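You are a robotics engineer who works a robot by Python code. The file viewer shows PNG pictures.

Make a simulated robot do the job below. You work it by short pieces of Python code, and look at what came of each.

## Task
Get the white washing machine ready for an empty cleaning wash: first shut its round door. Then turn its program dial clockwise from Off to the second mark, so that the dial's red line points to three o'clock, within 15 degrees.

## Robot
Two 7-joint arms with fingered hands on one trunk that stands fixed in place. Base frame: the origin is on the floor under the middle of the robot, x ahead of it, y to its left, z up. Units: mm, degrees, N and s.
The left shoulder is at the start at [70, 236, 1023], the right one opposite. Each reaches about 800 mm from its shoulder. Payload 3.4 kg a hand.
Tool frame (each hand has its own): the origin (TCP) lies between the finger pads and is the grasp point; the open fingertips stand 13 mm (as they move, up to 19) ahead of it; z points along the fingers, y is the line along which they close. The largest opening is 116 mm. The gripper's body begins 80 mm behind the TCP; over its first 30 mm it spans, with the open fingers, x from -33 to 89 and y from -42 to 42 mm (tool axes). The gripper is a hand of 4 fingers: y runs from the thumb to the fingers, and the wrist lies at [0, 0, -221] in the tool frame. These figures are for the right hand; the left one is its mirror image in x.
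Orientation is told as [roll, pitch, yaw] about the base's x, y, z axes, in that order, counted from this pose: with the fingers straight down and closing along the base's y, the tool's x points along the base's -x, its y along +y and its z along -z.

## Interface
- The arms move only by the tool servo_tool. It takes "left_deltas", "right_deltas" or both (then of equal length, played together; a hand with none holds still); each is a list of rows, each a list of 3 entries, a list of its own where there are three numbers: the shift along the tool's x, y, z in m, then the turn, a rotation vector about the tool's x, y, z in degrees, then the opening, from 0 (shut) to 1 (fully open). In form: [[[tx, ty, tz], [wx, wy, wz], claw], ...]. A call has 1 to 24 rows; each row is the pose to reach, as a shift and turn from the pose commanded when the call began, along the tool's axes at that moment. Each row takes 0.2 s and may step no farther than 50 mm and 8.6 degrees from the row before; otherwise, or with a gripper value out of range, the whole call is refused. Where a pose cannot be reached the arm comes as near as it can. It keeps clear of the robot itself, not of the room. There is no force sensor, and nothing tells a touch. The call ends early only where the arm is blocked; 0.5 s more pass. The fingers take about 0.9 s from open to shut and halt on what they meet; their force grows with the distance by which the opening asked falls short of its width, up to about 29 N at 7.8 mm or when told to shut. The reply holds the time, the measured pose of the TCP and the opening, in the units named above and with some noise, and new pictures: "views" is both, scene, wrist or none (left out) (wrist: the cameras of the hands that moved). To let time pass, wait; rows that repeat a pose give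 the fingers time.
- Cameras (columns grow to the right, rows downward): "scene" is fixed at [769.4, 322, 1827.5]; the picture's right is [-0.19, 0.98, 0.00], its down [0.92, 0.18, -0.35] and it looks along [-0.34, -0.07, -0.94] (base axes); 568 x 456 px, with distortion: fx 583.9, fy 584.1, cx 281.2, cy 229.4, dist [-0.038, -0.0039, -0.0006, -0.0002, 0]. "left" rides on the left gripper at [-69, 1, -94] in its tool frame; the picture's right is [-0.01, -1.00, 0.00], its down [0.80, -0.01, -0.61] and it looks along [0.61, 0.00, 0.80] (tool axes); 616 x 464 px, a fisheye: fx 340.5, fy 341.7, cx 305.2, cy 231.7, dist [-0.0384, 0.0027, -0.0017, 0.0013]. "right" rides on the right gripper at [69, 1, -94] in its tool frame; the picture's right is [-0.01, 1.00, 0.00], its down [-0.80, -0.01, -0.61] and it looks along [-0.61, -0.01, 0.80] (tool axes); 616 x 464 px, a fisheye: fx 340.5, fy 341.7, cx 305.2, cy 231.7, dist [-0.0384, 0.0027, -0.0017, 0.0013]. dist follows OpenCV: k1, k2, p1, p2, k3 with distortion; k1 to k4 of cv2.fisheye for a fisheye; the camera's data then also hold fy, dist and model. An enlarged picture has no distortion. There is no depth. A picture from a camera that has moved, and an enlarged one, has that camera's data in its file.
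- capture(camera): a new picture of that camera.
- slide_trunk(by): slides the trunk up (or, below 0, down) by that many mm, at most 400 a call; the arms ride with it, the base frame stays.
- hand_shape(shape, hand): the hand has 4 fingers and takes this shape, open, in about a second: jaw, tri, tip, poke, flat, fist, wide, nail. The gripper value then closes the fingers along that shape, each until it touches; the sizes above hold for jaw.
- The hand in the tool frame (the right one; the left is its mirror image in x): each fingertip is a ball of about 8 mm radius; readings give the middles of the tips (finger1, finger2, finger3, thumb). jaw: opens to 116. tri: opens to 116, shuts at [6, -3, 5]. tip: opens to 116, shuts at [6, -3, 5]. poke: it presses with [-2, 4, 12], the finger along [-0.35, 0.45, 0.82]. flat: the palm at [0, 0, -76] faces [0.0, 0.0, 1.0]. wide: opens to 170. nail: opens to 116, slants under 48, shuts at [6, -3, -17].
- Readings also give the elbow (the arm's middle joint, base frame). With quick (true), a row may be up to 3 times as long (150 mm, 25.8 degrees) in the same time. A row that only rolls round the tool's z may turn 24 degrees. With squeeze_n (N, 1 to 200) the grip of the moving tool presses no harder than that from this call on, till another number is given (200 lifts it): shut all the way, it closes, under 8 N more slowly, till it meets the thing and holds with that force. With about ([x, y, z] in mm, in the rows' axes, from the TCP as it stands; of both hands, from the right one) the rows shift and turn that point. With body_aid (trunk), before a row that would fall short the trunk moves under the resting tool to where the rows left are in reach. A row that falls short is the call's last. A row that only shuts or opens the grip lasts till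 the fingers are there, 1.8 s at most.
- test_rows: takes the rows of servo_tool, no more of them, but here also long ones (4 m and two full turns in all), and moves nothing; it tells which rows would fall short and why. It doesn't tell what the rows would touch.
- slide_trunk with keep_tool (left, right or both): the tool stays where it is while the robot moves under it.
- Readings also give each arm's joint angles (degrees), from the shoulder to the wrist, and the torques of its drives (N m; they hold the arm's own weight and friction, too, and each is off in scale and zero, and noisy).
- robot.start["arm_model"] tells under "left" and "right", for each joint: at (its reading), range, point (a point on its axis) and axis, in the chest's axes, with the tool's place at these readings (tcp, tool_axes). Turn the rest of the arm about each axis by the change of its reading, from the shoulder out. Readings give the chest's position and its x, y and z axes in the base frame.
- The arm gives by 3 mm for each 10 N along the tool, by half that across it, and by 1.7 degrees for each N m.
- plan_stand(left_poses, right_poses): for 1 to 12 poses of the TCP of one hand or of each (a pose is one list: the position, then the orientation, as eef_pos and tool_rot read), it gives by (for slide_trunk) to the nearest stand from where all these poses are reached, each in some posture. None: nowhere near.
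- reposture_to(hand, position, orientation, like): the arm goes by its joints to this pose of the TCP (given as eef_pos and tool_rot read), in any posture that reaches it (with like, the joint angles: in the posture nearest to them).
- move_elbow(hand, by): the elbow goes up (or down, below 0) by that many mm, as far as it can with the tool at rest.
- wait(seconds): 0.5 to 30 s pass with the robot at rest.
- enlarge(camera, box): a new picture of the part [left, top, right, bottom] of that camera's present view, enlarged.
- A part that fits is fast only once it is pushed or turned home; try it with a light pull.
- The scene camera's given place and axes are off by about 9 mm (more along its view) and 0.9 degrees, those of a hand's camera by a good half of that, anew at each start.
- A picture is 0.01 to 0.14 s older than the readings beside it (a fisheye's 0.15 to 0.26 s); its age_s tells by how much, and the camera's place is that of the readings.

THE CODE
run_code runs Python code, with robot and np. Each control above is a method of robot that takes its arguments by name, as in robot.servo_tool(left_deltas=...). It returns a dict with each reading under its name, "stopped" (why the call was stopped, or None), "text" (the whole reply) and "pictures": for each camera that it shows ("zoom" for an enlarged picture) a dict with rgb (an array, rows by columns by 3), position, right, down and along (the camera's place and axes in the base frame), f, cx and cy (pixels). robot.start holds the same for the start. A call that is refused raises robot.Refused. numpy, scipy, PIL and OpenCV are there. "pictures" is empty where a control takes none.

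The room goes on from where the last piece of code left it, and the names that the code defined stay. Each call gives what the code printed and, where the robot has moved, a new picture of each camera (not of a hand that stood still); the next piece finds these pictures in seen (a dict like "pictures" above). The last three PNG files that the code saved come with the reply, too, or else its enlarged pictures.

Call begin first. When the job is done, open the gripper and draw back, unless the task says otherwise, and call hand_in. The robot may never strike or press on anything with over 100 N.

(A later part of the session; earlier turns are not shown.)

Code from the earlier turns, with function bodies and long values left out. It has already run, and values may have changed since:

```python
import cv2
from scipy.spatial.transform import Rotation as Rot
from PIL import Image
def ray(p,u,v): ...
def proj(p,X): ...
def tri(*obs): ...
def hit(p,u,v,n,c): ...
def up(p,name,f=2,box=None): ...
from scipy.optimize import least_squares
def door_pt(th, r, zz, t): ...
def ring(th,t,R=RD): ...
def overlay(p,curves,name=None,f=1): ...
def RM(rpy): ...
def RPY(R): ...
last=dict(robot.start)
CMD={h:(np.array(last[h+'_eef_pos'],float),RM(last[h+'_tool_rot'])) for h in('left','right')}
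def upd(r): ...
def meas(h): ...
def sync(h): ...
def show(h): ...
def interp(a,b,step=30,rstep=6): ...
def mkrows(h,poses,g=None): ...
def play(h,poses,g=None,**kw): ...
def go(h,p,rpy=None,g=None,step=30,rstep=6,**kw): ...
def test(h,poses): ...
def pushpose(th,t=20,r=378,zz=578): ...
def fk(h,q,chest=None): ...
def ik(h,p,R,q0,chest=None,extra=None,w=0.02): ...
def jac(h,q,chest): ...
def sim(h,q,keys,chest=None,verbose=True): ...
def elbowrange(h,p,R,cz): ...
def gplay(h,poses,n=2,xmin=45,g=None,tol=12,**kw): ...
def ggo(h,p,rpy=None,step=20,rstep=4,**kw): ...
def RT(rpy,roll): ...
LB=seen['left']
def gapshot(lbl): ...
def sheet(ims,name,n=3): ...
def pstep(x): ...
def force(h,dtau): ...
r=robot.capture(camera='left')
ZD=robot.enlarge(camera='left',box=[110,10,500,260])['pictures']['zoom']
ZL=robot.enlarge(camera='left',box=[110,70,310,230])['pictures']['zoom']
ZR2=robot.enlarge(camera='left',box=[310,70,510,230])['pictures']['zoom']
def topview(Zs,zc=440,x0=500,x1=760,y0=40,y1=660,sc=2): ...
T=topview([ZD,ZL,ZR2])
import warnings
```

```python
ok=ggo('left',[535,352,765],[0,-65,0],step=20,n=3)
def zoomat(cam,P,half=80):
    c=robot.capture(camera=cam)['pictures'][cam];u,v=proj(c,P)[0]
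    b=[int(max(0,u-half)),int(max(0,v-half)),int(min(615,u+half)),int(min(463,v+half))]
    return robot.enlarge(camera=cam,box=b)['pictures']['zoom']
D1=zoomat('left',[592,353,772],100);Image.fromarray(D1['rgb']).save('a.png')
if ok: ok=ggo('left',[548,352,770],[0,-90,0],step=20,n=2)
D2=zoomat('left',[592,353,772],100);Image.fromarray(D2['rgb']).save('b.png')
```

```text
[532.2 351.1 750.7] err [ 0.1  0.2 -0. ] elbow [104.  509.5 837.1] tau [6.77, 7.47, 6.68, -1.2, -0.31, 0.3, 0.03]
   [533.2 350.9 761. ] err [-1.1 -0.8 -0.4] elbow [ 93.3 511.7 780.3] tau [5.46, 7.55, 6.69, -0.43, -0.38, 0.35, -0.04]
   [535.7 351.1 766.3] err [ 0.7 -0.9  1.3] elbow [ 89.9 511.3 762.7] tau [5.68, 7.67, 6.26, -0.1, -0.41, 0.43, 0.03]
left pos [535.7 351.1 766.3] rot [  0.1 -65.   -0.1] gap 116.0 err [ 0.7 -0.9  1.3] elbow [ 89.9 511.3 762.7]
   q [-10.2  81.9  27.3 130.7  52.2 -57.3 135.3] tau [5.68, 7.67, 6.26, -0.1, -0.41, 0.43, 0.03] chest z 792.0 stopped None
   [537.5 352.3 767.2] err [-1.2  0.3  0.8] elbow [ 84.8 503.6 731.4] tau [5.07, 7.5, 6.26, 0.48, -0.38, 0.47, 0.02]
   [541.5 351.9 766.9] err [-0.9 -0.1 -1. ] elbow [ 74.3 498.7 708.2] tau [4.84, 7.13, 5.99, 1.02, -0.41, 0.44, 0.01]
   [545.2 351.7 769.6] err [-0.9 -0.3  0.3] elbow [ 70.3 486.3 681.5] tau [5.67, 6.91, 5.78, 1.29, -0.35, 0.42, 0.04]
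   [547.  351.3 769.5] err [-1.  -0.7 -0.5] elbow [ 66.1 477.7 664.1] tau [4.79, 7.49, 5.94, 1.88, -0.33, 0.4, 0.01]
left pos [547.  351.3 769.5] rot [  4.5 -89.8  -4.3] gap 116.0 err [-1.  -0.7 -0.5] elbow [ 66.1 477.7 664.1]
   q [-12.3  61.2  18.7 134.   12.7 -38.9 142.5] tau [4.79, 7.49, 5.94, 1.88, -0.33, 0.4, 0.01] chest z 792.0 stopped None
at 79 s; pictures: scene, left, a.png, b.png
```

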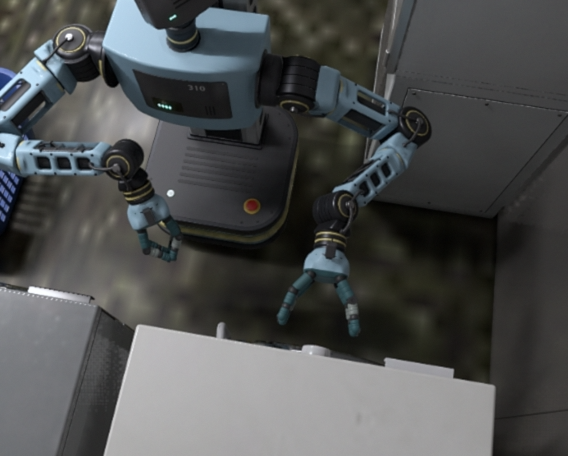

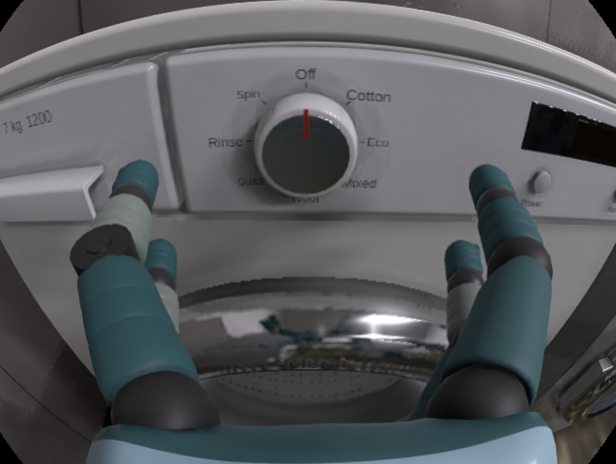

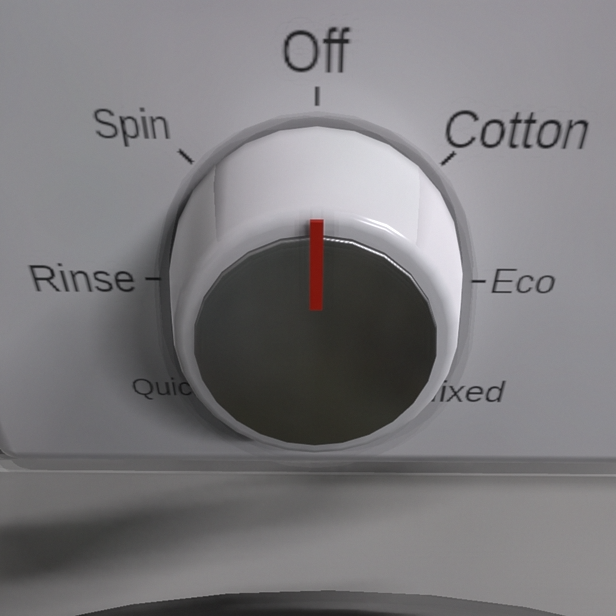

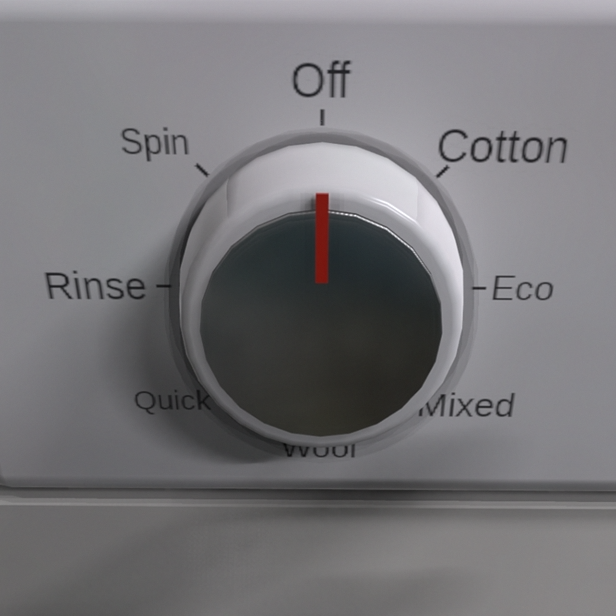

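```python
h=lambda u:u/2-.25
F={'red in':((ZD,h(627),h(263)),(D1,316,310),(D2,321.5,283)),
'red out':((ZD,h(628),h(101)),(D1,317,220),(D2,322,194)),
'eco tick':((ZD,h(878),h(170)),(D1,478.5,281.5),(D2,479,288.5)),
'rinse tick':((ZD,h(372),h(164)),(D1,153,279),(D2,163.5,286)),
'off tick':((D1,317,96),(D2,322,117)),
'face bottom':((ZD,h(624),h(451)),(D1,315,444),(D2,320,436)),
'face top':((ZD,h(628),h(130)),(D1,317,237),(D2,322,210))}
for k,v in F.items(): print(k,*tri(*v))
xf=tri(*F['red in'])[0][0]
for u,v in((200,328),(442,328),(322,210),(320,436)): print(hit(D2,u,v,[1,0,0],xf+.5))
for u,v in((180,300),(464,300)): print('body',hit(D2,u,v,[1,0,0],xf+15))
print(last['left_fingertips'])
```

```text
red in [590.9 352.  782.3] [0.5 0.4 0.6]
red out [592.1 352.1 795.9] [0.6 0.4 0.6]
eco tick [611.8 322.8 773. ] [0.4 0.5 0.4]
rinse tick [610.5 380.8 773.7] [0.8 0.5 0.8]
off tick [609.6 351.9 802.8] [0.3 0.3]
face bottom [591.1 351.9 753.9] [0.5 0.4 0.5]
face top [592.3 352.  793.3] [0.7 0.5 0.6]
[591.4 371.4 774.4]
[591.4 331.6 774.8]
[591.4 351.5 793.8]
[591.4 351.4 753.9]
body [605.9 376.5 773. ]
body [605.9 326.  773.5]
[[-19.8, 64.3, 4.8], [19.2, 66.3, 4.8], [18.7, -65.9, 4.8], [-18.4, -66.4, 4.6]]
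at 79 s; pictures: none, as the robot has not moved
```

```python
ok=ggo('left',[565,352,774],[0,-90,0],step=10,n=4)
play('left',[CMD['left']]*2,g=0.5)
print(last['left_fingertips'])
C=robot.capture(camera='left')['pictures']['left']
p,R=meas('left');tips=np.array([p+R@np.array(t) for t in last['left_fingertips']]);print(tips)
Z=robot.enlarge(camera='left',box=[170,80,450,320])['pictures']['zoom']
def sph(Z,c,r=8):
    d=c-Z['position'];d/=np.linalg.norm(d);a=np.cross(d,[0,0,1]);a/=np.linalg.norm(a);b=np.cross(d,a)
    return np.array([c+r*(a*np.cos(t)+b*np.sin(t)) for t in np.linspace(0,6.28,40)])
overlay(Z,[sph(Z,t) for t in tips],'a.png',2)
```

```text
[563.7 352.1 775.1] err [-1.3  0.1  1.1] elbow [ 83.3 483.3 674.2] tau [6.29, 7.87, 5.89, 1.59, -0.22, 0.39, -0.02]
left pos [563.7 352.1 775.1] rot [  5.3 -89.7  -5. ] gap 116.0 err [-1.3  0.1  1.1] elbow [ 83.3 483.3 674.2]
   q [ -5.4  63.5  12.6 130.5  12.6 -39.1 144. ] tau [6.29, 7.87, 5.89, 1.59, -0.22, 0.39, -0.02] chest z 792.1 stopped None
left pos [563.8 352.1 775. ] rot [  5.2 -89.7  -5. ] gap 56.7 err [-1.2  0.1  1. ] elbow [ 83.3 483.3 674.2]
   q [ -5.4  63.5  12.6 130.5  12.6 -39.  144. ] tau [5.77, 7.42, 6.21, 1.72, -0.3, 0.31, 0.0] chest z 792.1 stopped None
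[[-19.5, 35.9, 4.7], [18.9, 36.0, 4.9], [19.1, -36.6, 5.0], [-18.0, -36.1, 4.7]]
[[568.5 388.  794.5]
 [568.5 388.1 756.1]
 [568.8 315.5 755.9]
 [568.7 316.  793. ]]
at 82 s; pictures: scene, left, a.png
```

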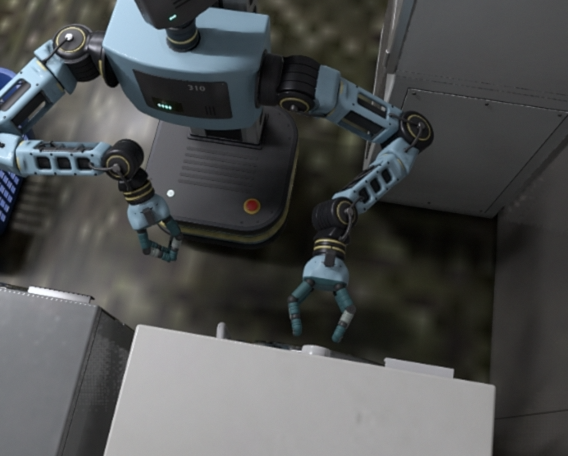

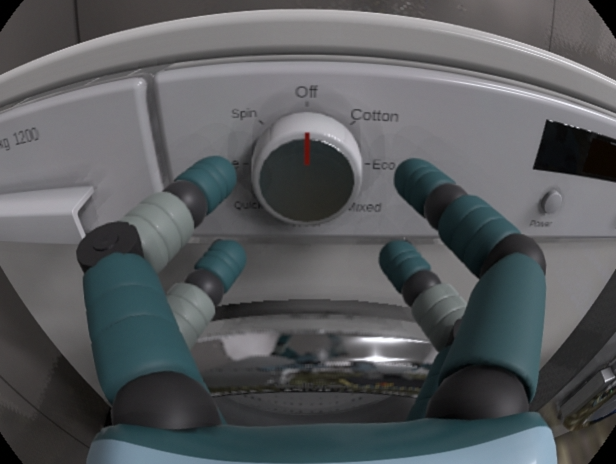

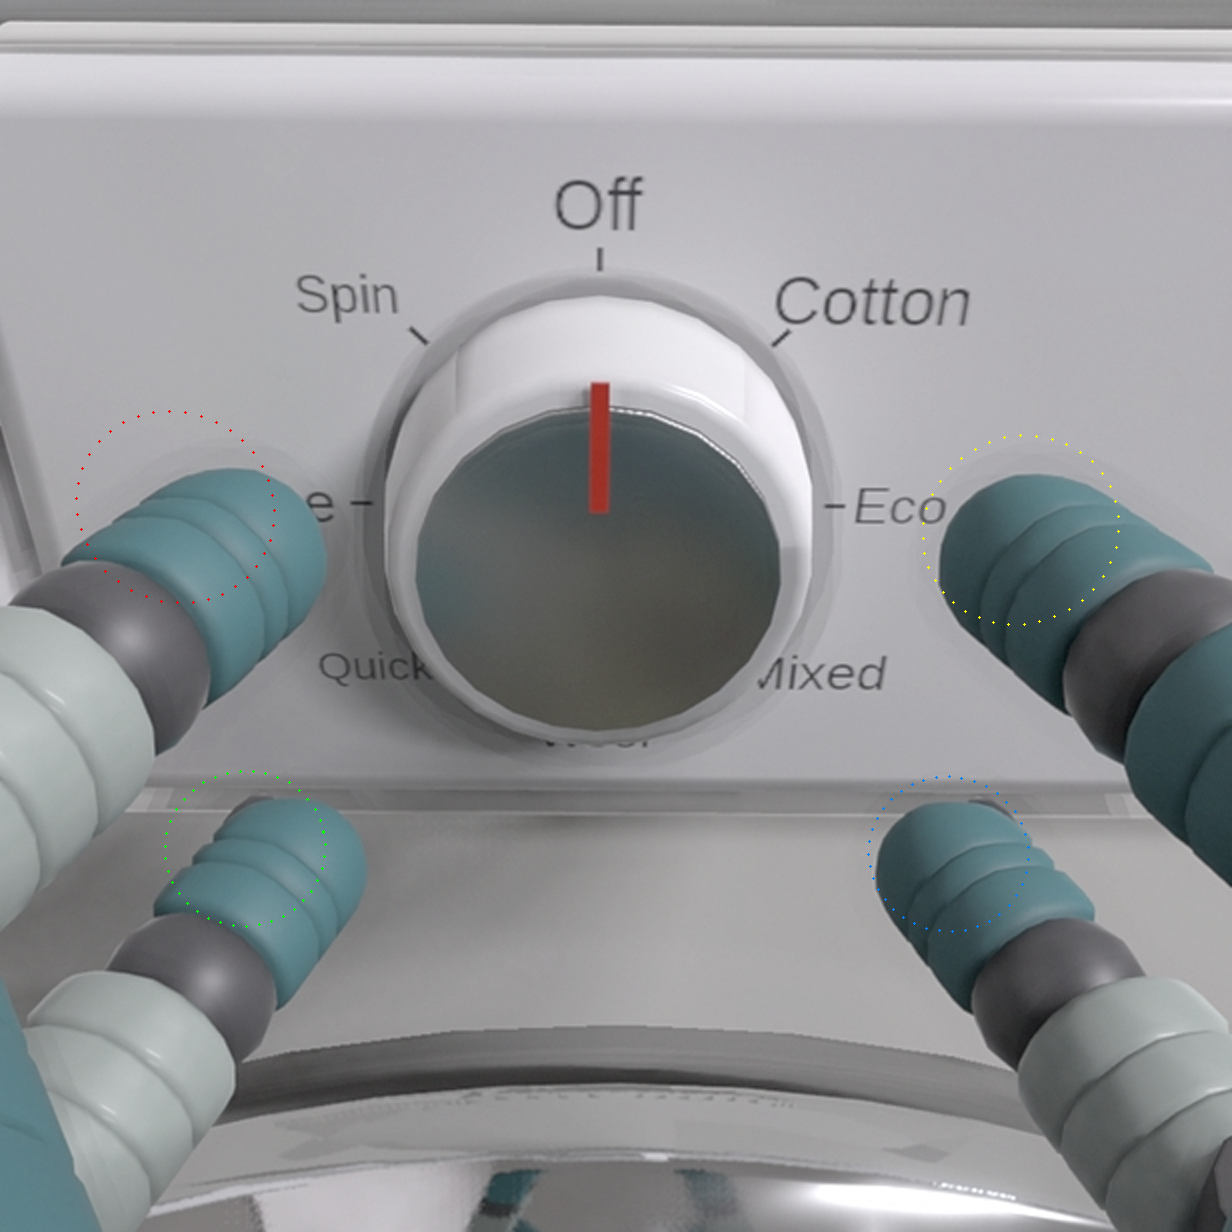

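```python
Z3=Z
tipobs=[([-19,36.1,4.8],235,562),([19,36.1,4.8],292,873),([19,-36.1,4.8],952,876),([-19,-36.1,4.8],1032,567)]
F2={k:list(v) for k,v in F.items()}
for k,(u,v) in {'red in':(599,513),'red out':(600,384),'eco tick':(835,506),'rinse tick':(361,503),'off tick':(600,259),'face bottom':(597,730),'face top':(600,406)}.items(): F2[k].append((Z3,h(u),h(v)))
# tool rotation for each view
views={id(ZD):RM([-0.1,-39.9,0.3]),id(D1):RM([0.1,-65,-0.1]),id(D2):RM([4.5,-89.8,-4.3]),id(Z3):meas('left')[1]}
def corr(Zv,c,Rt=None):
    Rt=views[id(Zv)] if Rt is None else Rt
    W=Rot.from_rotvec(Rt@np.radians(c[3:6])).as_matrix();o=dict(Zv)
    o['position']=Zv['position']+Rt@c[:3]
    for k in('right','down','along'): o[k]=W@Zv[k]
    return o
keysF=list(F2);X0=np.array([tri(*F2[k])[0] for k in keysF])
pT,RTl=meas('left')
def res(x):
    c=x[:6];X=x[6:].reshape(-1,3);e=list(c[:3]/5)+list(c[3:]/0.5)
    for k,P in zip(keysF,X):
        for Zv,u,v in F2[k]:
            o,d=ray(corr(Zv,c),u,v);e+=list(np.cross(d,P-o)/0.6)
    for t,u,v in tipobs:
        o,d=ray(corr(Z3,c),h(u),h(v));e+=list(np.cross(d,pT+RTl@np.array(t)-o)/0.6)
    return e
r=least_squares(res,np.r_[np.zeros(6),X0.ravel()]);CC=r.x[:6];print(CC,r.cost)
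for k,P in zip(keysF,r.x[6:].reshape(-1,3)): print(k,P)
```

```text
[-5.3  1.9 -3.5 -0.4 -0.4  0.4] 8.707730389812475
red in [597.1 355.  784.9]
red out [597.8 354.9 799.5]
eco tick [618.2 324.5 775.7]
rinse tick [618.7 385.9 775.6]
off tick [614.7 355.  807.5]
face bottom [598.  355.1 754.4]
face top [598.  354.9 796.9]
at 82 s; pictures: none, as the robot has not moved
```

```python
DC=np.array([602,355,775.5])
for x in (580,590,596,600,602):
    ok=ggo('left',[x,DC[1],DC[2]],[0,-90,0],step=6,n=4,tol=4)
    if not ok:break
print(last['left_fingertips'])
Z=robot.enlarge(camera='left',box=[170,100,450,340])['pictures']['zoom'];up(Z,'a.png',1.5)
```

```text
[579.  356.  776.4] err [-1.   1.   0.9] elbow [ 96.  482.2 682.3] tau [6.79, 7.88, 6.04, 1.59, -0.23, 0.36, -0.05]
left pos [579.  356.  776.4] rot [ 162.4  -89.9 -162.4] gap 57.2 err [-1.   1.   0.9] elbow [ 96.  482.2 682.3]
   q [ -0.1  64.2   7.2 127.   11.2 -37.6 145.2] tau [6.79, 7.88, 6.04, 1.59, -0.23, 0.36, -0.05] chest z 793.3 stopped None
   [589.1 354.9 775.8] err [-0.9 -0.1  0.3] elbow [107.6 482.2 675.6] tau [7.1, 6.99, 6.19, 1.72, -0.25, 0.27, -0.02]
left pos [589.1 354.9 775.8] rot [ 160.9  -90.  -160.7] gap 57.2 err [-0.9 -0.1  0.3] elbow [107.6 482.2 675.6]
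   q [  4.7  64.    2.8 124.8  11.1 -37.5 144.9] tau [7.1, 6.99, 6.19, 1.72, -0.25, 0.27, -0.02] chest z 793.3 stopped None
   [595.1 354.3 775.6] err [-0.9 -0.7  0.1] elbow [113.2 479.8 676.1] tau [7.49, 6.93, 6.24, 1.63, -0.25, 0.37, -0.02]
left pos [595.1 354.3 775.6] rot [ 162.3  -90.  -162.1] gap 57.2 err [-0.9 -0.7  0.1] elbow [113.2 479.8 676.1]
   q [  7.5  63.5   0.3 123.5  11.1 -37.4 144.4] tau [7.49, 6.93, 6.24, 1.63, -0.25, 0.37, -0.02] chest z 793.3 stopped None
   [599.2 354.7 774.3] err [-0.8 -0.3 -1.2] elbow [120.3 482.9 680.9] tau [7.49, 7.64, 6.26, 1.51, -0.3, 0.36, 0.01]
left pos [599.2 354.7 774.3] rot [ 165.5  -89.9 -165.1] gap 57.2 err [-0.8 -0.3 -1.2] elbow [120.3 482.9 680.9]
   q [  9.4  64.6  -1.8 122.6  10.7 -37.2 145.8] tau [7.49, 7.64, 6.26, 1.51, -0.3, 0.36, 0.01] chest z 792.3 stopped None
   [602.  355.  773.7] err [ 0.   0.  -1.8] elbow [119.7 481.5 679.8] tau [7.65, 6.95, 6.29, 2.07, -0.36, 0.23, -0.05]
left pos [602.  355.  773.7] rot [ 156.7  -90.1 -156.4] gap 57.2 err [ 0.   0.  -1.8] elbow [119.7 481.5 679.8]
   q [ 10.2  64.6  -2.5 122.1  10.8 -37.  145.6] tau [7.65, 6.95, 6.29, 2.07, -0.36, 0.23, -0.05] chest z 792.3 stopped None
[[-19.0, 37.1, 4.8], [18.8, 37.1, 5.0], [19.1, -36.6, 5.0], [-18.0, -36.1, 4.7]]
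at 86 s; pictures: scene, left, a.png
```

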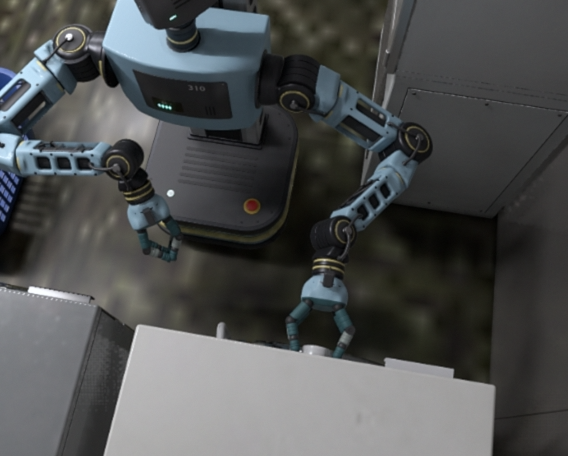

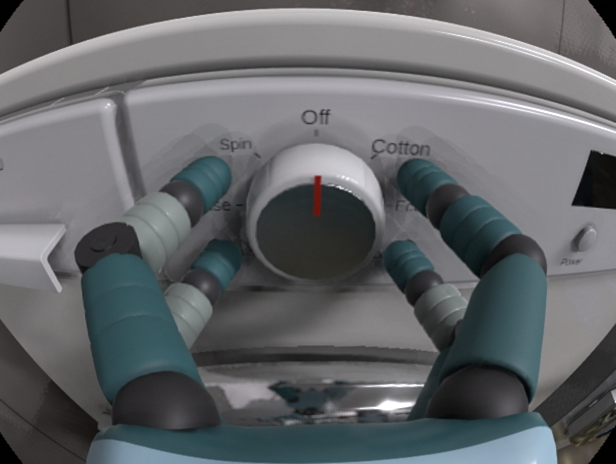

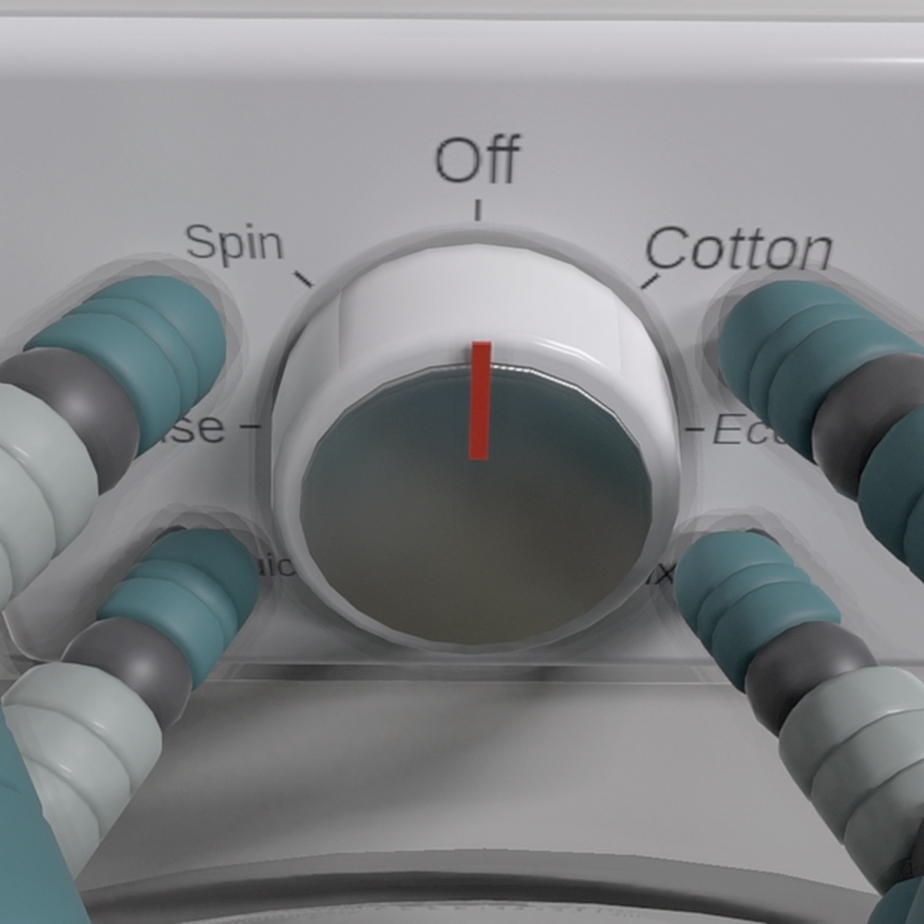

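```python
play('left',[CMD['left']],g=0.0,squeeze_n=15)
print(last['left_fingertips'])
shots=[]
def dshot(lbl):
    Z=robot.enlarge(camera='left',box=[200,95,430,325])['pictures']['zoom']
    im=cv2.resize(((Z['rgb']/255.)**0.7*255).astype(np.uint8),(500,500),interpolation=cv2.INTER_AREA)
    cv2.putText(im,lbl,(5,490),0,0.8,(255,255,0),2);shots.append(im);return Z
dshot('grip')
def rollto(a0,a1,st=5):
    n=int(np.ceil(abs(a1-a0)/st))
    return gplay('left',[(DC,RT([0,-90,0],a)) for a in np.linspace(a0,a1,n+1)[1:]],n=6,tol=6)
rollto(0,30);print(last['left_fingertips']);dshot('30');sheet(shots,'a.png',2)
```

```text
left pos [602.4 354.5 773.9] rot [ 132.8  -89.9 -132.8] gap 34.1 err [ 0.4 -0.5 -1.6] elbow [118.6 481.3 682. ]
   q [ 10.4  64.5  -2.6 122.   10.8 -37.1 145.6] tau [7.19, 6.74, 6.29, 1.67, -0.25, 0.09, 0.01] chest z 792.3 stopped None
[[-18.5, 25.0, 2.9], [18.9, 23.2, 3.8], [19.5, -23.1, 4.2], [-19.1, -23.5, 4.6]]
   [602.3 354.8 773.6] err [ 0.3 -0.2 -1.9] elbow [117.6 497.2 721.5] tau [5.94, 7.37, 4.85, 1.53, 0.25, 0.42, -0.03]
left pos [602.3 354.8 773.6] rot [ 90.1 -59.9 -89.7] gap 33.5 err [ 0.3 -0.2 -1.9] elbow [117.6 497.2 721.5]
   q [ 13.9  74.3 -10.7 122.    4.2 -36.  130.9] tau [5.94, 7.37, 4.85, 1.53, 0.25, 0.42, -0.03] chest z 793.6 stopped None
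[[-18.5, 25.0, 2.9], [18.9, 23.2, 3.8], [19.2, -22.6, 4.7], [-19.1, -23.5, 4.6]]
at 89 s; pictures: scene, left, a.png
```

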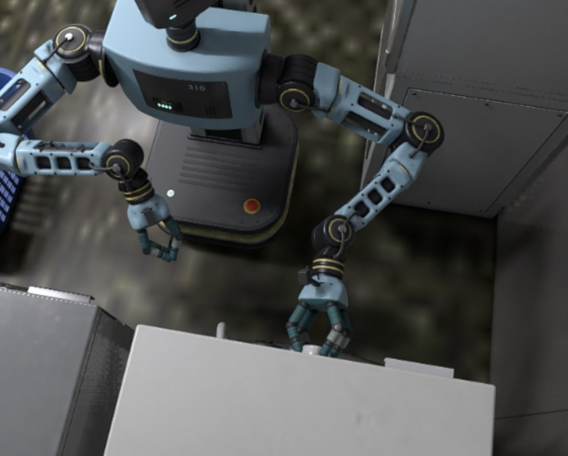

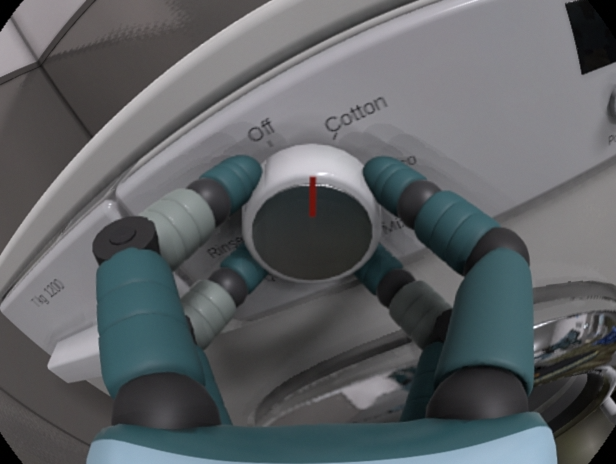

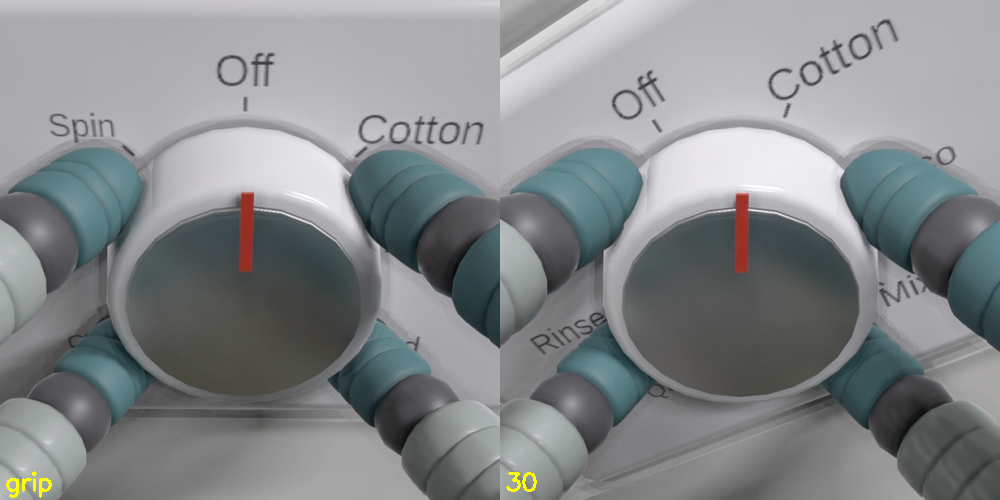

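```python
shots=[]
ok=rollto(30,60);dshot('60')
if ok: ok=rollto(60,91);dshot('91')
print(last['left_fingertips']);sheet(shots,'a.png',2)
```

```text
[602.5 355.5 774.1] err [ 0.5  0.5 -1.4] elbow [115.6 502.6 748.9] tau [7.05, 7.16, 6.14, 1.95, -0.06, 0.5, -0.02]
left pos [602.5 355.5 774.1] rot [ 90.  -30.  -89.8] gap 33.8 err [ 0.5  0.5 -1.4] elbow [115.6 502.6 748.9]
   q [ 20.   79.8 -19.1 121.9   0.9 -35.6 109.6] tau [7.05, 7.16, 6.14, 1.95, -0.06, 0.5, -0.02] chest z 793.6 stopped None
   [602.3 356.6 775.7] err [0.3 1.6 0.2] elbow [115.6 504.1 759.2] tau [4.67, 5.43, 5.1, 3.34, 0.2, 0.99, 0.05]
   [602.3 356.7 775.8] err [0.3 1.7 0.3] elbow [114.3 505.1 760.5] tau [5.27, 6.02, 4.46, 3.16, 0.28, 0.99, -0.03]
left pos [602.3 356.7 775.8] rot [ 89.9   0.9 -89.7] gap 33.8 err [0.3 1.7 0.3] elbow [114.3 505.1 760.5]
   q [ 25.9  82.1 -26.  122.   -0.7 -35.6  82.5] tau [5.27, 6.02, 4.46, 3.16, 0.28, 0.99, -0.03] chest z 793.6 stopped None
[[-18.5, 25.0, 2.9], [18.9, 23.2, 3.8], [19.2, -22.6, 4.7], [-19.9, -22.7, 4.3]]
at 94 s; pictures: scene, left, a.png
```

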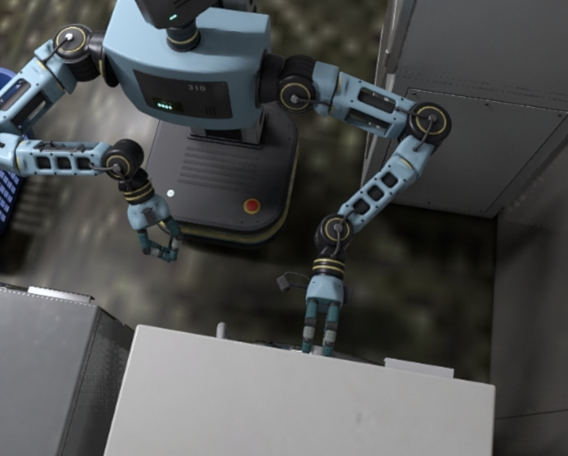

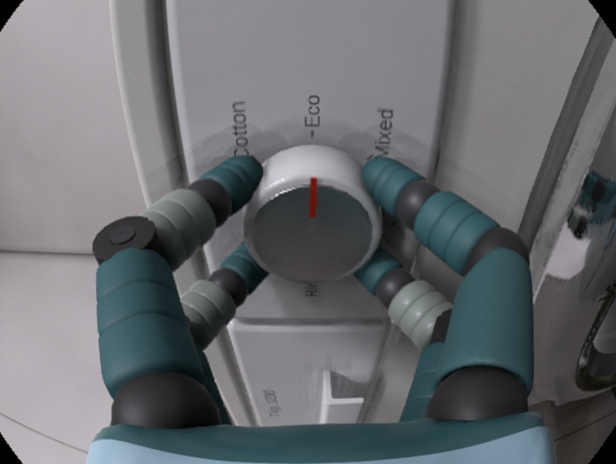

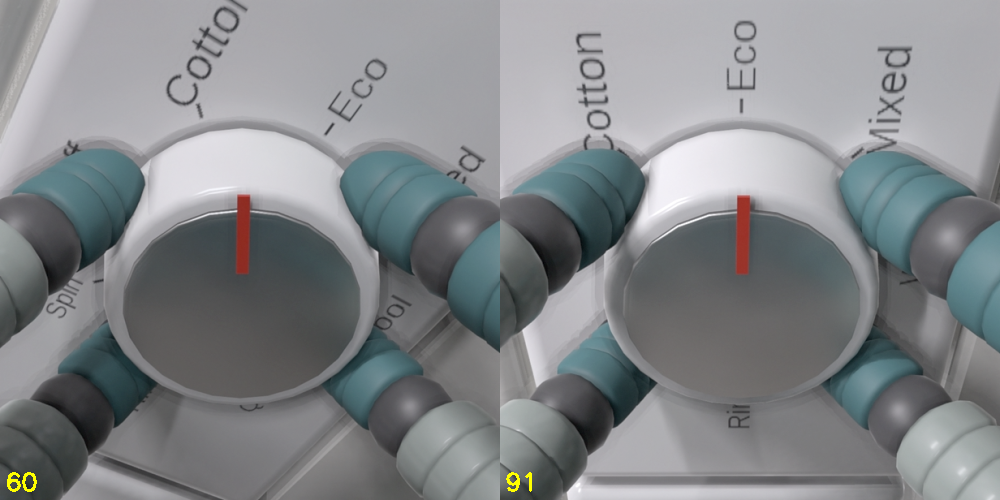

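```python
play('left',[CMD['left']],g=0.58)
play('left',[CMD['left']]*2)
ok=ggo('left',[562,355,775.5],step=8,n=3)
if ok: ok=ggo('left',[558,355,775.5],[0,-90,0],rstep=7,n=4)
Z=zoomat('left',[597,355,776],100);up(Z,'a.png',1.3)
```

```text
left pos [600.7 353.2 775.8] rot [ 89.6   0.9 -89.8] gap 66.6 err [-1.3 -1.8  0.3] elbow [114.3 505.1 760.5]
   q [ 25.9  82.1 -26.  122.3  -0.4 -35.9  82.3] tau [7.56, 6.87, 6.99, 0.59, -0.29, -0.14, -0.03] chest z 793.5 stopped None
left pos [600.7 353.5 775.9] rot [ 89.6   0.9 -89.8] gap 66.6 err [-1.3 -1.5  0.4] elbow [114.3 505.1 760.5]
   q [ 25.9  82.2 -26.  122.2  -0.5 -35.8  82.4] tau [6.73, 7.67, 7.32, 0.35, -0.4, 0.0, 0.06] chest z 793.5 stopped None
   [577.9 354.6 776.3] err [-0.1 -0.4  0.8] elbow [ 96.5 509.9 803.5] tau [6.46, 8.02, 7.01, -0.13, -0.32, -0.26, 0.02]
   [560.3 356.  774.2] err [-1.7  1.  -1.3] elbow [ 82.3 509.7 829.2] tau [6.09, 7.76, 6.55, -0.46, -0.4, -0.49, 0.04]
left pos [560.3 356.  774.2] rot [ 89.8   0.8 -89.8] gap 66.6 err [-1.7  1.  -1.3] elbow [ 82.3 509.7 829.2]
   q [ 22.5  99.4 -29.4 130.8 -11.6 -37.9 106.6] tau [6.09, 7.76, 6.55, -0.46, -0.4, -0.49, 0.04] chest z 793.5 stopped None
   [561.7 353.5 775.8] err [ 0.8 -1.5  0.3] elbow [ 79.7 509.4 824.4] tau [6.01, 6.57, 6.55, -0.59, -0.42, -0.46, 0.05]
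   [557.7 355.2 776.3] err [-2.   0.2  0.8] elbow [ 76.2 510.9 819.8] tau [5.98, 7.2, 6.56, -0.34, -0.39, -0.39, 0.04]
   [558.2 353.4 775.6] err [-0.4 -1.6  0.1] elbow [ 72.2 513.3 799.2] tau [5.88, 4.16, 6.63, -0.5, -0.44, -0.3, 0.05]
   [558.1 353.4 775.5] err [ 0.1 -1.6  0. ] elbow [ 75.9 513.3 756.2] tau [5.73, -3.16, 6.79, -0.09, -0.31, -0.08, -0.06]
left pos [558.1 353.4 775.5] rot [ 25.5 -89.8 -25.4] gap 66.6 err [ 0.1 -1.6  0. ] elbow [ 75.9 513.3 756.2]
   q [ 113.7   95.5 -110.5  131.6    5.7  -36.8  173.4] tau [5.73, -3.16, 6.79, -0.09, -0.31, -0.08, -0.06] chest z 764.4 stopped None
at 104 s; pictures: scene, left, a.png
```

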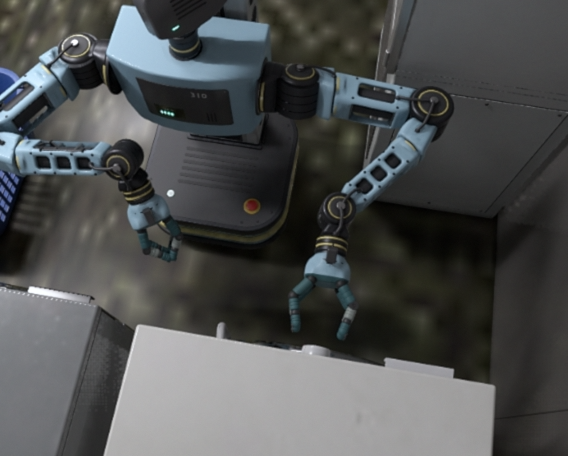

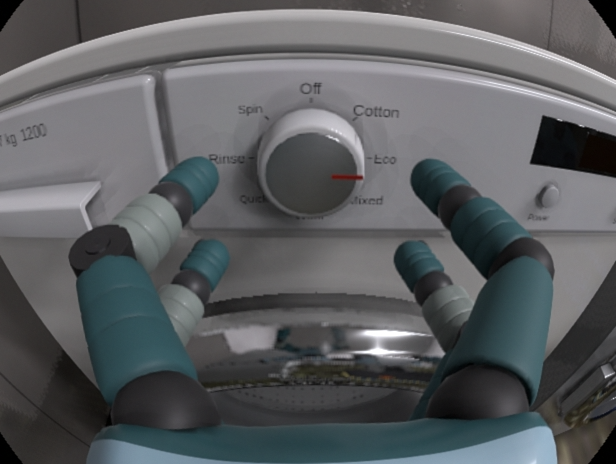

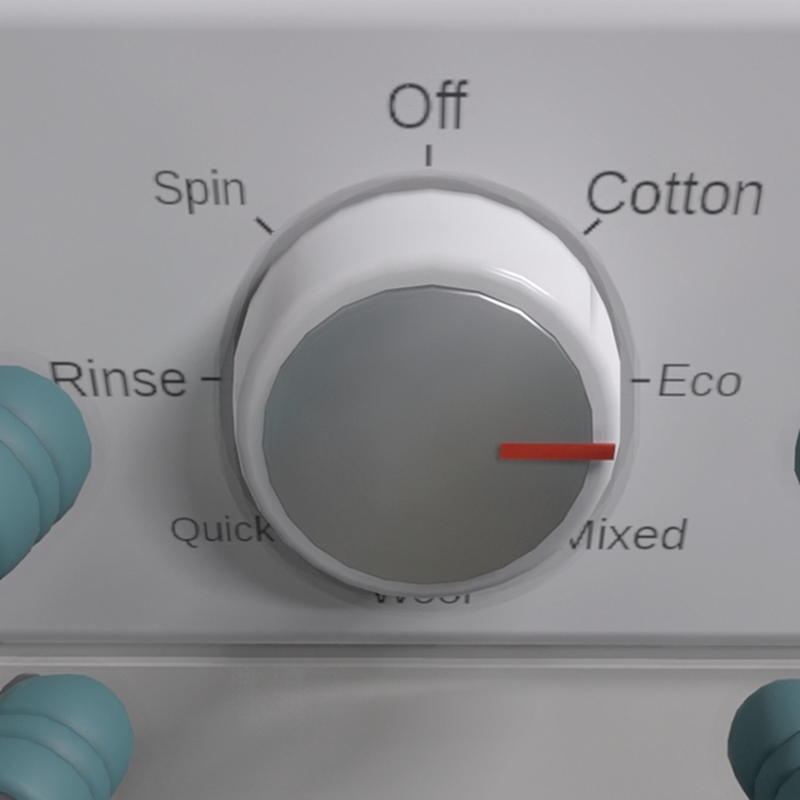

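```python
sim('left',last['left_joint angles'],[(np.array([535,365,770.]),RM([0,-65,-8])),(np.array([500,380,760.]),RM([0,-42,-12]))],last['chest position'])
ok=ggo('left',[535,365,770],[0,-65,-8],step=15,n=2,xmin=55)
if ok: ok=ggo('left',[500,380,760],[0,-42,-12],step=15,n=2,xmin=55)
play('left',[CMD['left']],g=1.0,squeeze_n=200)
play('right',[CMD['right']],g=1.0)
upd(robot.wait(seconds=2))
ZD2=robot.enlarge(camera='left',box=[110,0,520,260])['pictures']['zoom'];up(ZD2,'a.png',1.6)
```

```text
[535. 365. 770.] [ -0. -65.  -8.] q [115.7  95.3 -95.3 123.1  73.  -48.  117.9] elbow [ 72.8 509.5 764.1] err 0 minx 64
[500. 380. 760.] [  0. -42. -12.] q [119.6  87.9 -90.4 111.6  92.6 -75.6 103.6] elbow [102.3 506.8 783.8] err 0 minx 64
   [551.8 357.1 773.2] err [ 0.4 -0.8 -0.7] elbow [ 64.  509.8 756.5] tau [5.04, -3.52, 7.01, -0.56, -0.24, 0.18, -0.04]
   [545.6 361.7 772.4] err [0.7 1.  0. ] elbow [ 66.  510.8 759.7] tau [5.46, -3.95, 6.92, -0.82, -0.19, 0.33, -0.03]
   [538.8 363.8 769.9] err [ 0.5  0.2 -0.9] elbow [ 67.2 509.6 764.3] tau [5.63, -3.63, 6.98, -1.17, -0.13, 0.42, -0.04]
   [534.8 363.7 769.3] err [-0.2 -1.3 -0.7] elbow [ 77.3 510.9 762.3] tau [5.67, -4.33, 6.8, -1.1, -0.06, 0.43, -0.03]
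left pos [534.8 363.7 769.3] rot [  0.5 -64.9  -8.5] gap 66.6 err [-0.2 -1.3 -0.7] elbow [ 77.3 510.9 762.3]
   q [114.6  95.5 -93.9 124.   72.6 -48.4 118.4] tau [5.67, -4.33, 6.8, -1.1, -0.06, 0.43, -0.03] chest z 764.4 stopped None
   [522.4 370.3 766. ] err [-0.9  0.3 -0.7] elbow [ 81.5 511.7 769.6] tau [5.96, -4.55, 6.88, -1.1, -0.05, 0.45, -0.03]
   [511.4 374.1 763.8] err [-0.3 -0.9  0.5] elbow [ 92.1 511.1 776. ] tau [6.21, -4.71, 6.77, -1.25, 0.03, 0.38, 0.03]
   [497.6 379.3 759. ] err [-2.4 -0.7 -1. ] elbow [103.7 507.6 782.9] tau [6.42, -4.81, 6.67, -1.24, 0.08, 0.35, -0.04]
left pos [497.6 379.3 759. ] rot [  0.  -41.9 -12.1] gap 66.6 err [-2.4 -0.7 -1. ] elbow [103.7 507.6 782.9]
   q [117.   88.3 -87.6 112.9  92.4 -75.9 104.3] tau [6.42, -4.81, 6.67, -1.24, 0.08, 0.35, -0.04] chest z 764.4 stopped None
left pos [497.7 379.2 759. ] rot [  0.  -41.9 -12.1] gap 114.4 err [-2.3 -0.8 -1. ] elbow [103.7 507.6 782.9]
   q [117.   88.3 -87.6 112.9  92.4 -75.9 104.3] tau [6.12, -4.3, 6.43, -0.98, -0.01, 0.38, 0.0] chest z 764.4 stopped None
right pos [431.4  17.8 641.5] rot [  0.1 -45.   34.9] gap 114.6 err [ 1.4 -2.2  1.5] elbow [ 305.7 -377.2  781.4]
   q [ 93.3  36.7 -85.9 132.8  55.3 -72.1 -22.9] tau [9.41, -0.47, 5.18, -0.1, -0.55, 0.39, -0.15] chest z 764.4 stopped None
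at 114 s; pictures: scene, right, left, a.png
```

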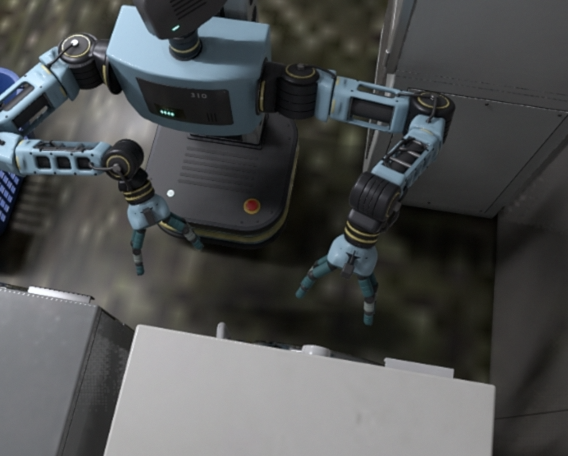

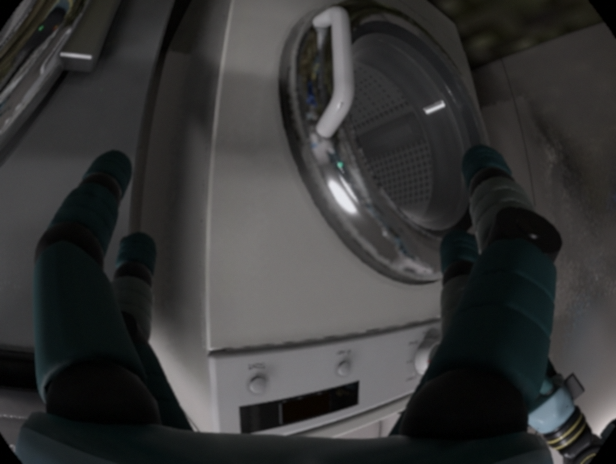

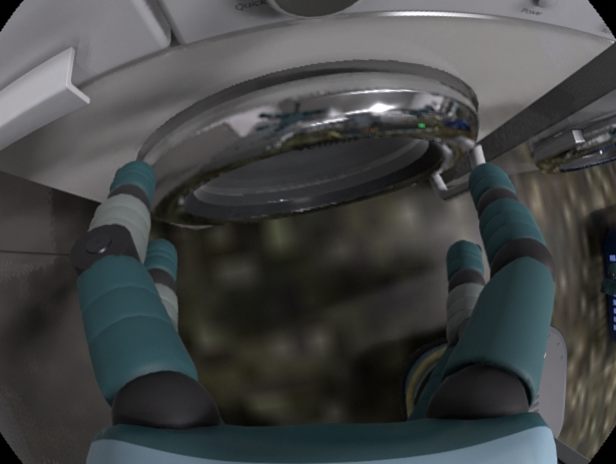

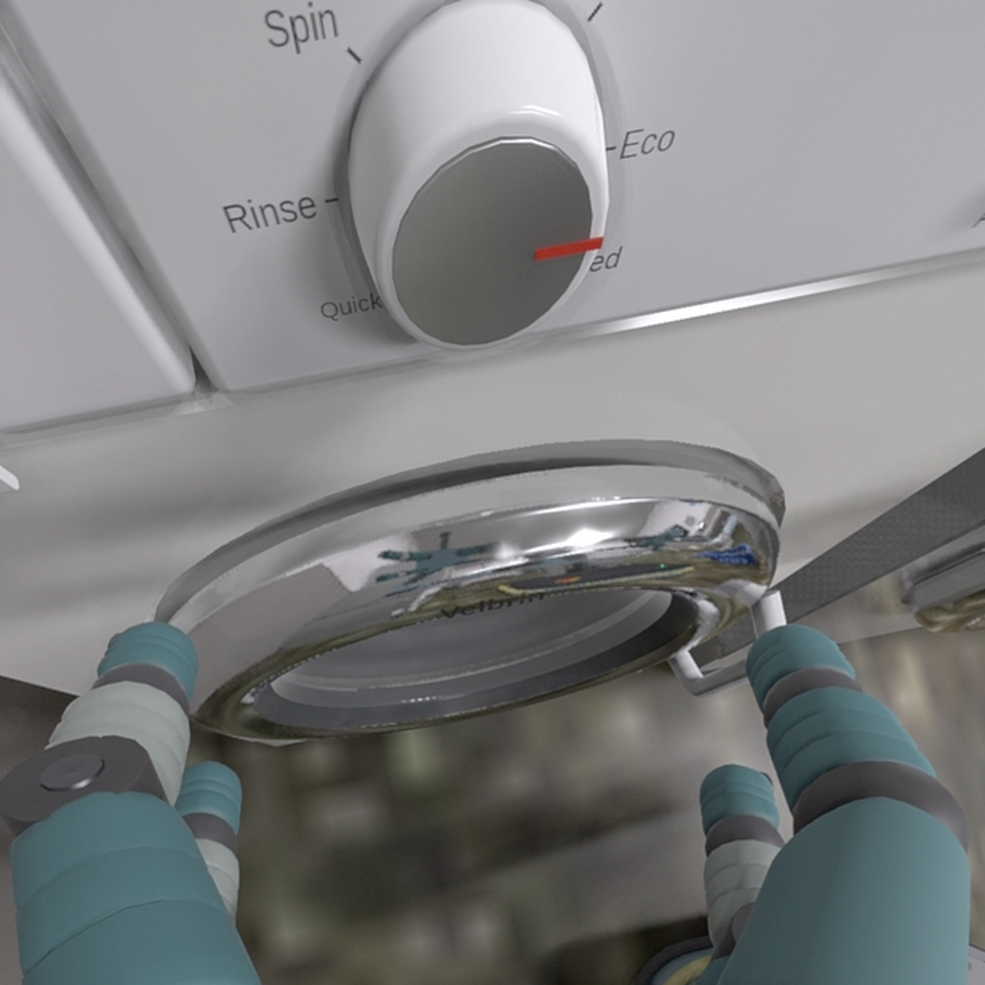

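```python
sim('left',last['left_joint angles'],[(np.array([445,410,750.]),RM([0,-22,-15]))],last['chest position'])
ok=ggo('left',[445,410,750],[0,-22,-15],step=15,n=2,xmin=60)
robot.enlarge(camera='scene',box=[190,270,470,400])
```

```text
[445. 410. 750.] [  0. -22. -15.] q [119.3  84.2 -86.3 103.3  98.9 -99.2  96.5] elbow [116.7 503.8 793.9] err 0 minx 103
   [480.6 388.8 755.4] err [-1.1 -1.2 -1.3] elbow [108.  509.2 785.1] tau [6.55, -4.95, 6.52, -1.24, 0.1, 0.29, -0.04]
   [460.7 400.1 752.8] err [-2.6  0.1 -0.5] elbow [111.  505.8 788.2] tau [6.36, -4.98, 6.21, -1.06, 0.16, 0.2, -0.02]
   [443.8 410.7 750.2] err [-1.2  0.7  0.2] elbow [115.8 503.7 791.1] tau [5.74, -5.16, 6.05, -1.14, 0.11, 0.11, 0.0]
left pos [443.8 410.7 750.2] rot [ -0.2 -21.9 -15. ] gap 114.5 err [-1.2  0.7  0.2] elbow [115.8 503.7 791.1]
   q [118.2  84.7 -84.6 104.2  99.1 -99.8  97.1] tau [5.74, -5.16, 6.05, -1.14, 0.11, 0.11, 0.0] chest z 764.4 stopped None
at 117 s; pictures: scene, left, 167_zoom.png
```

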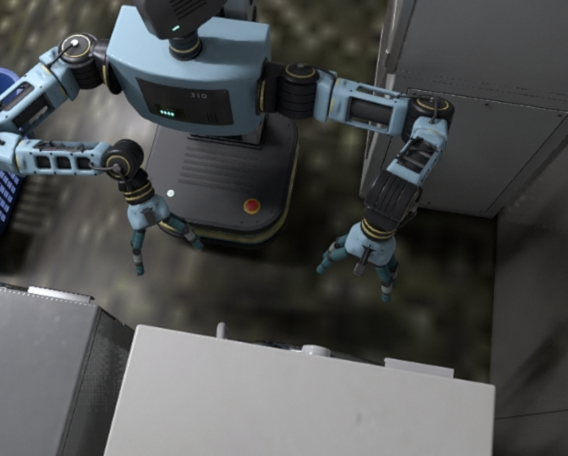

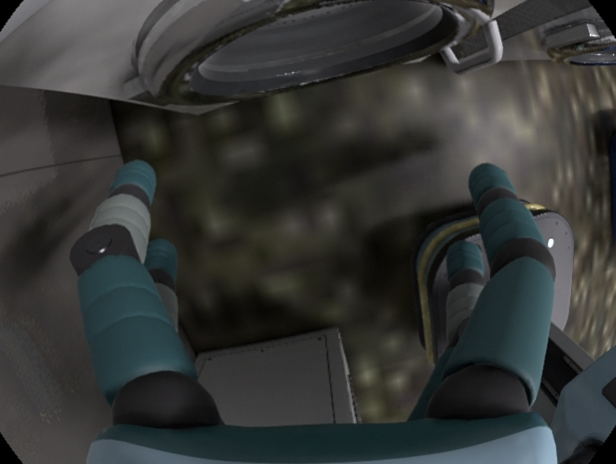

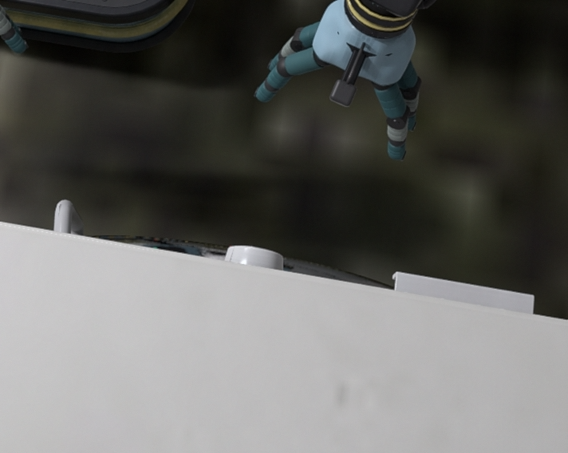

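Request:
hand_in()

```text
Handed in.
```

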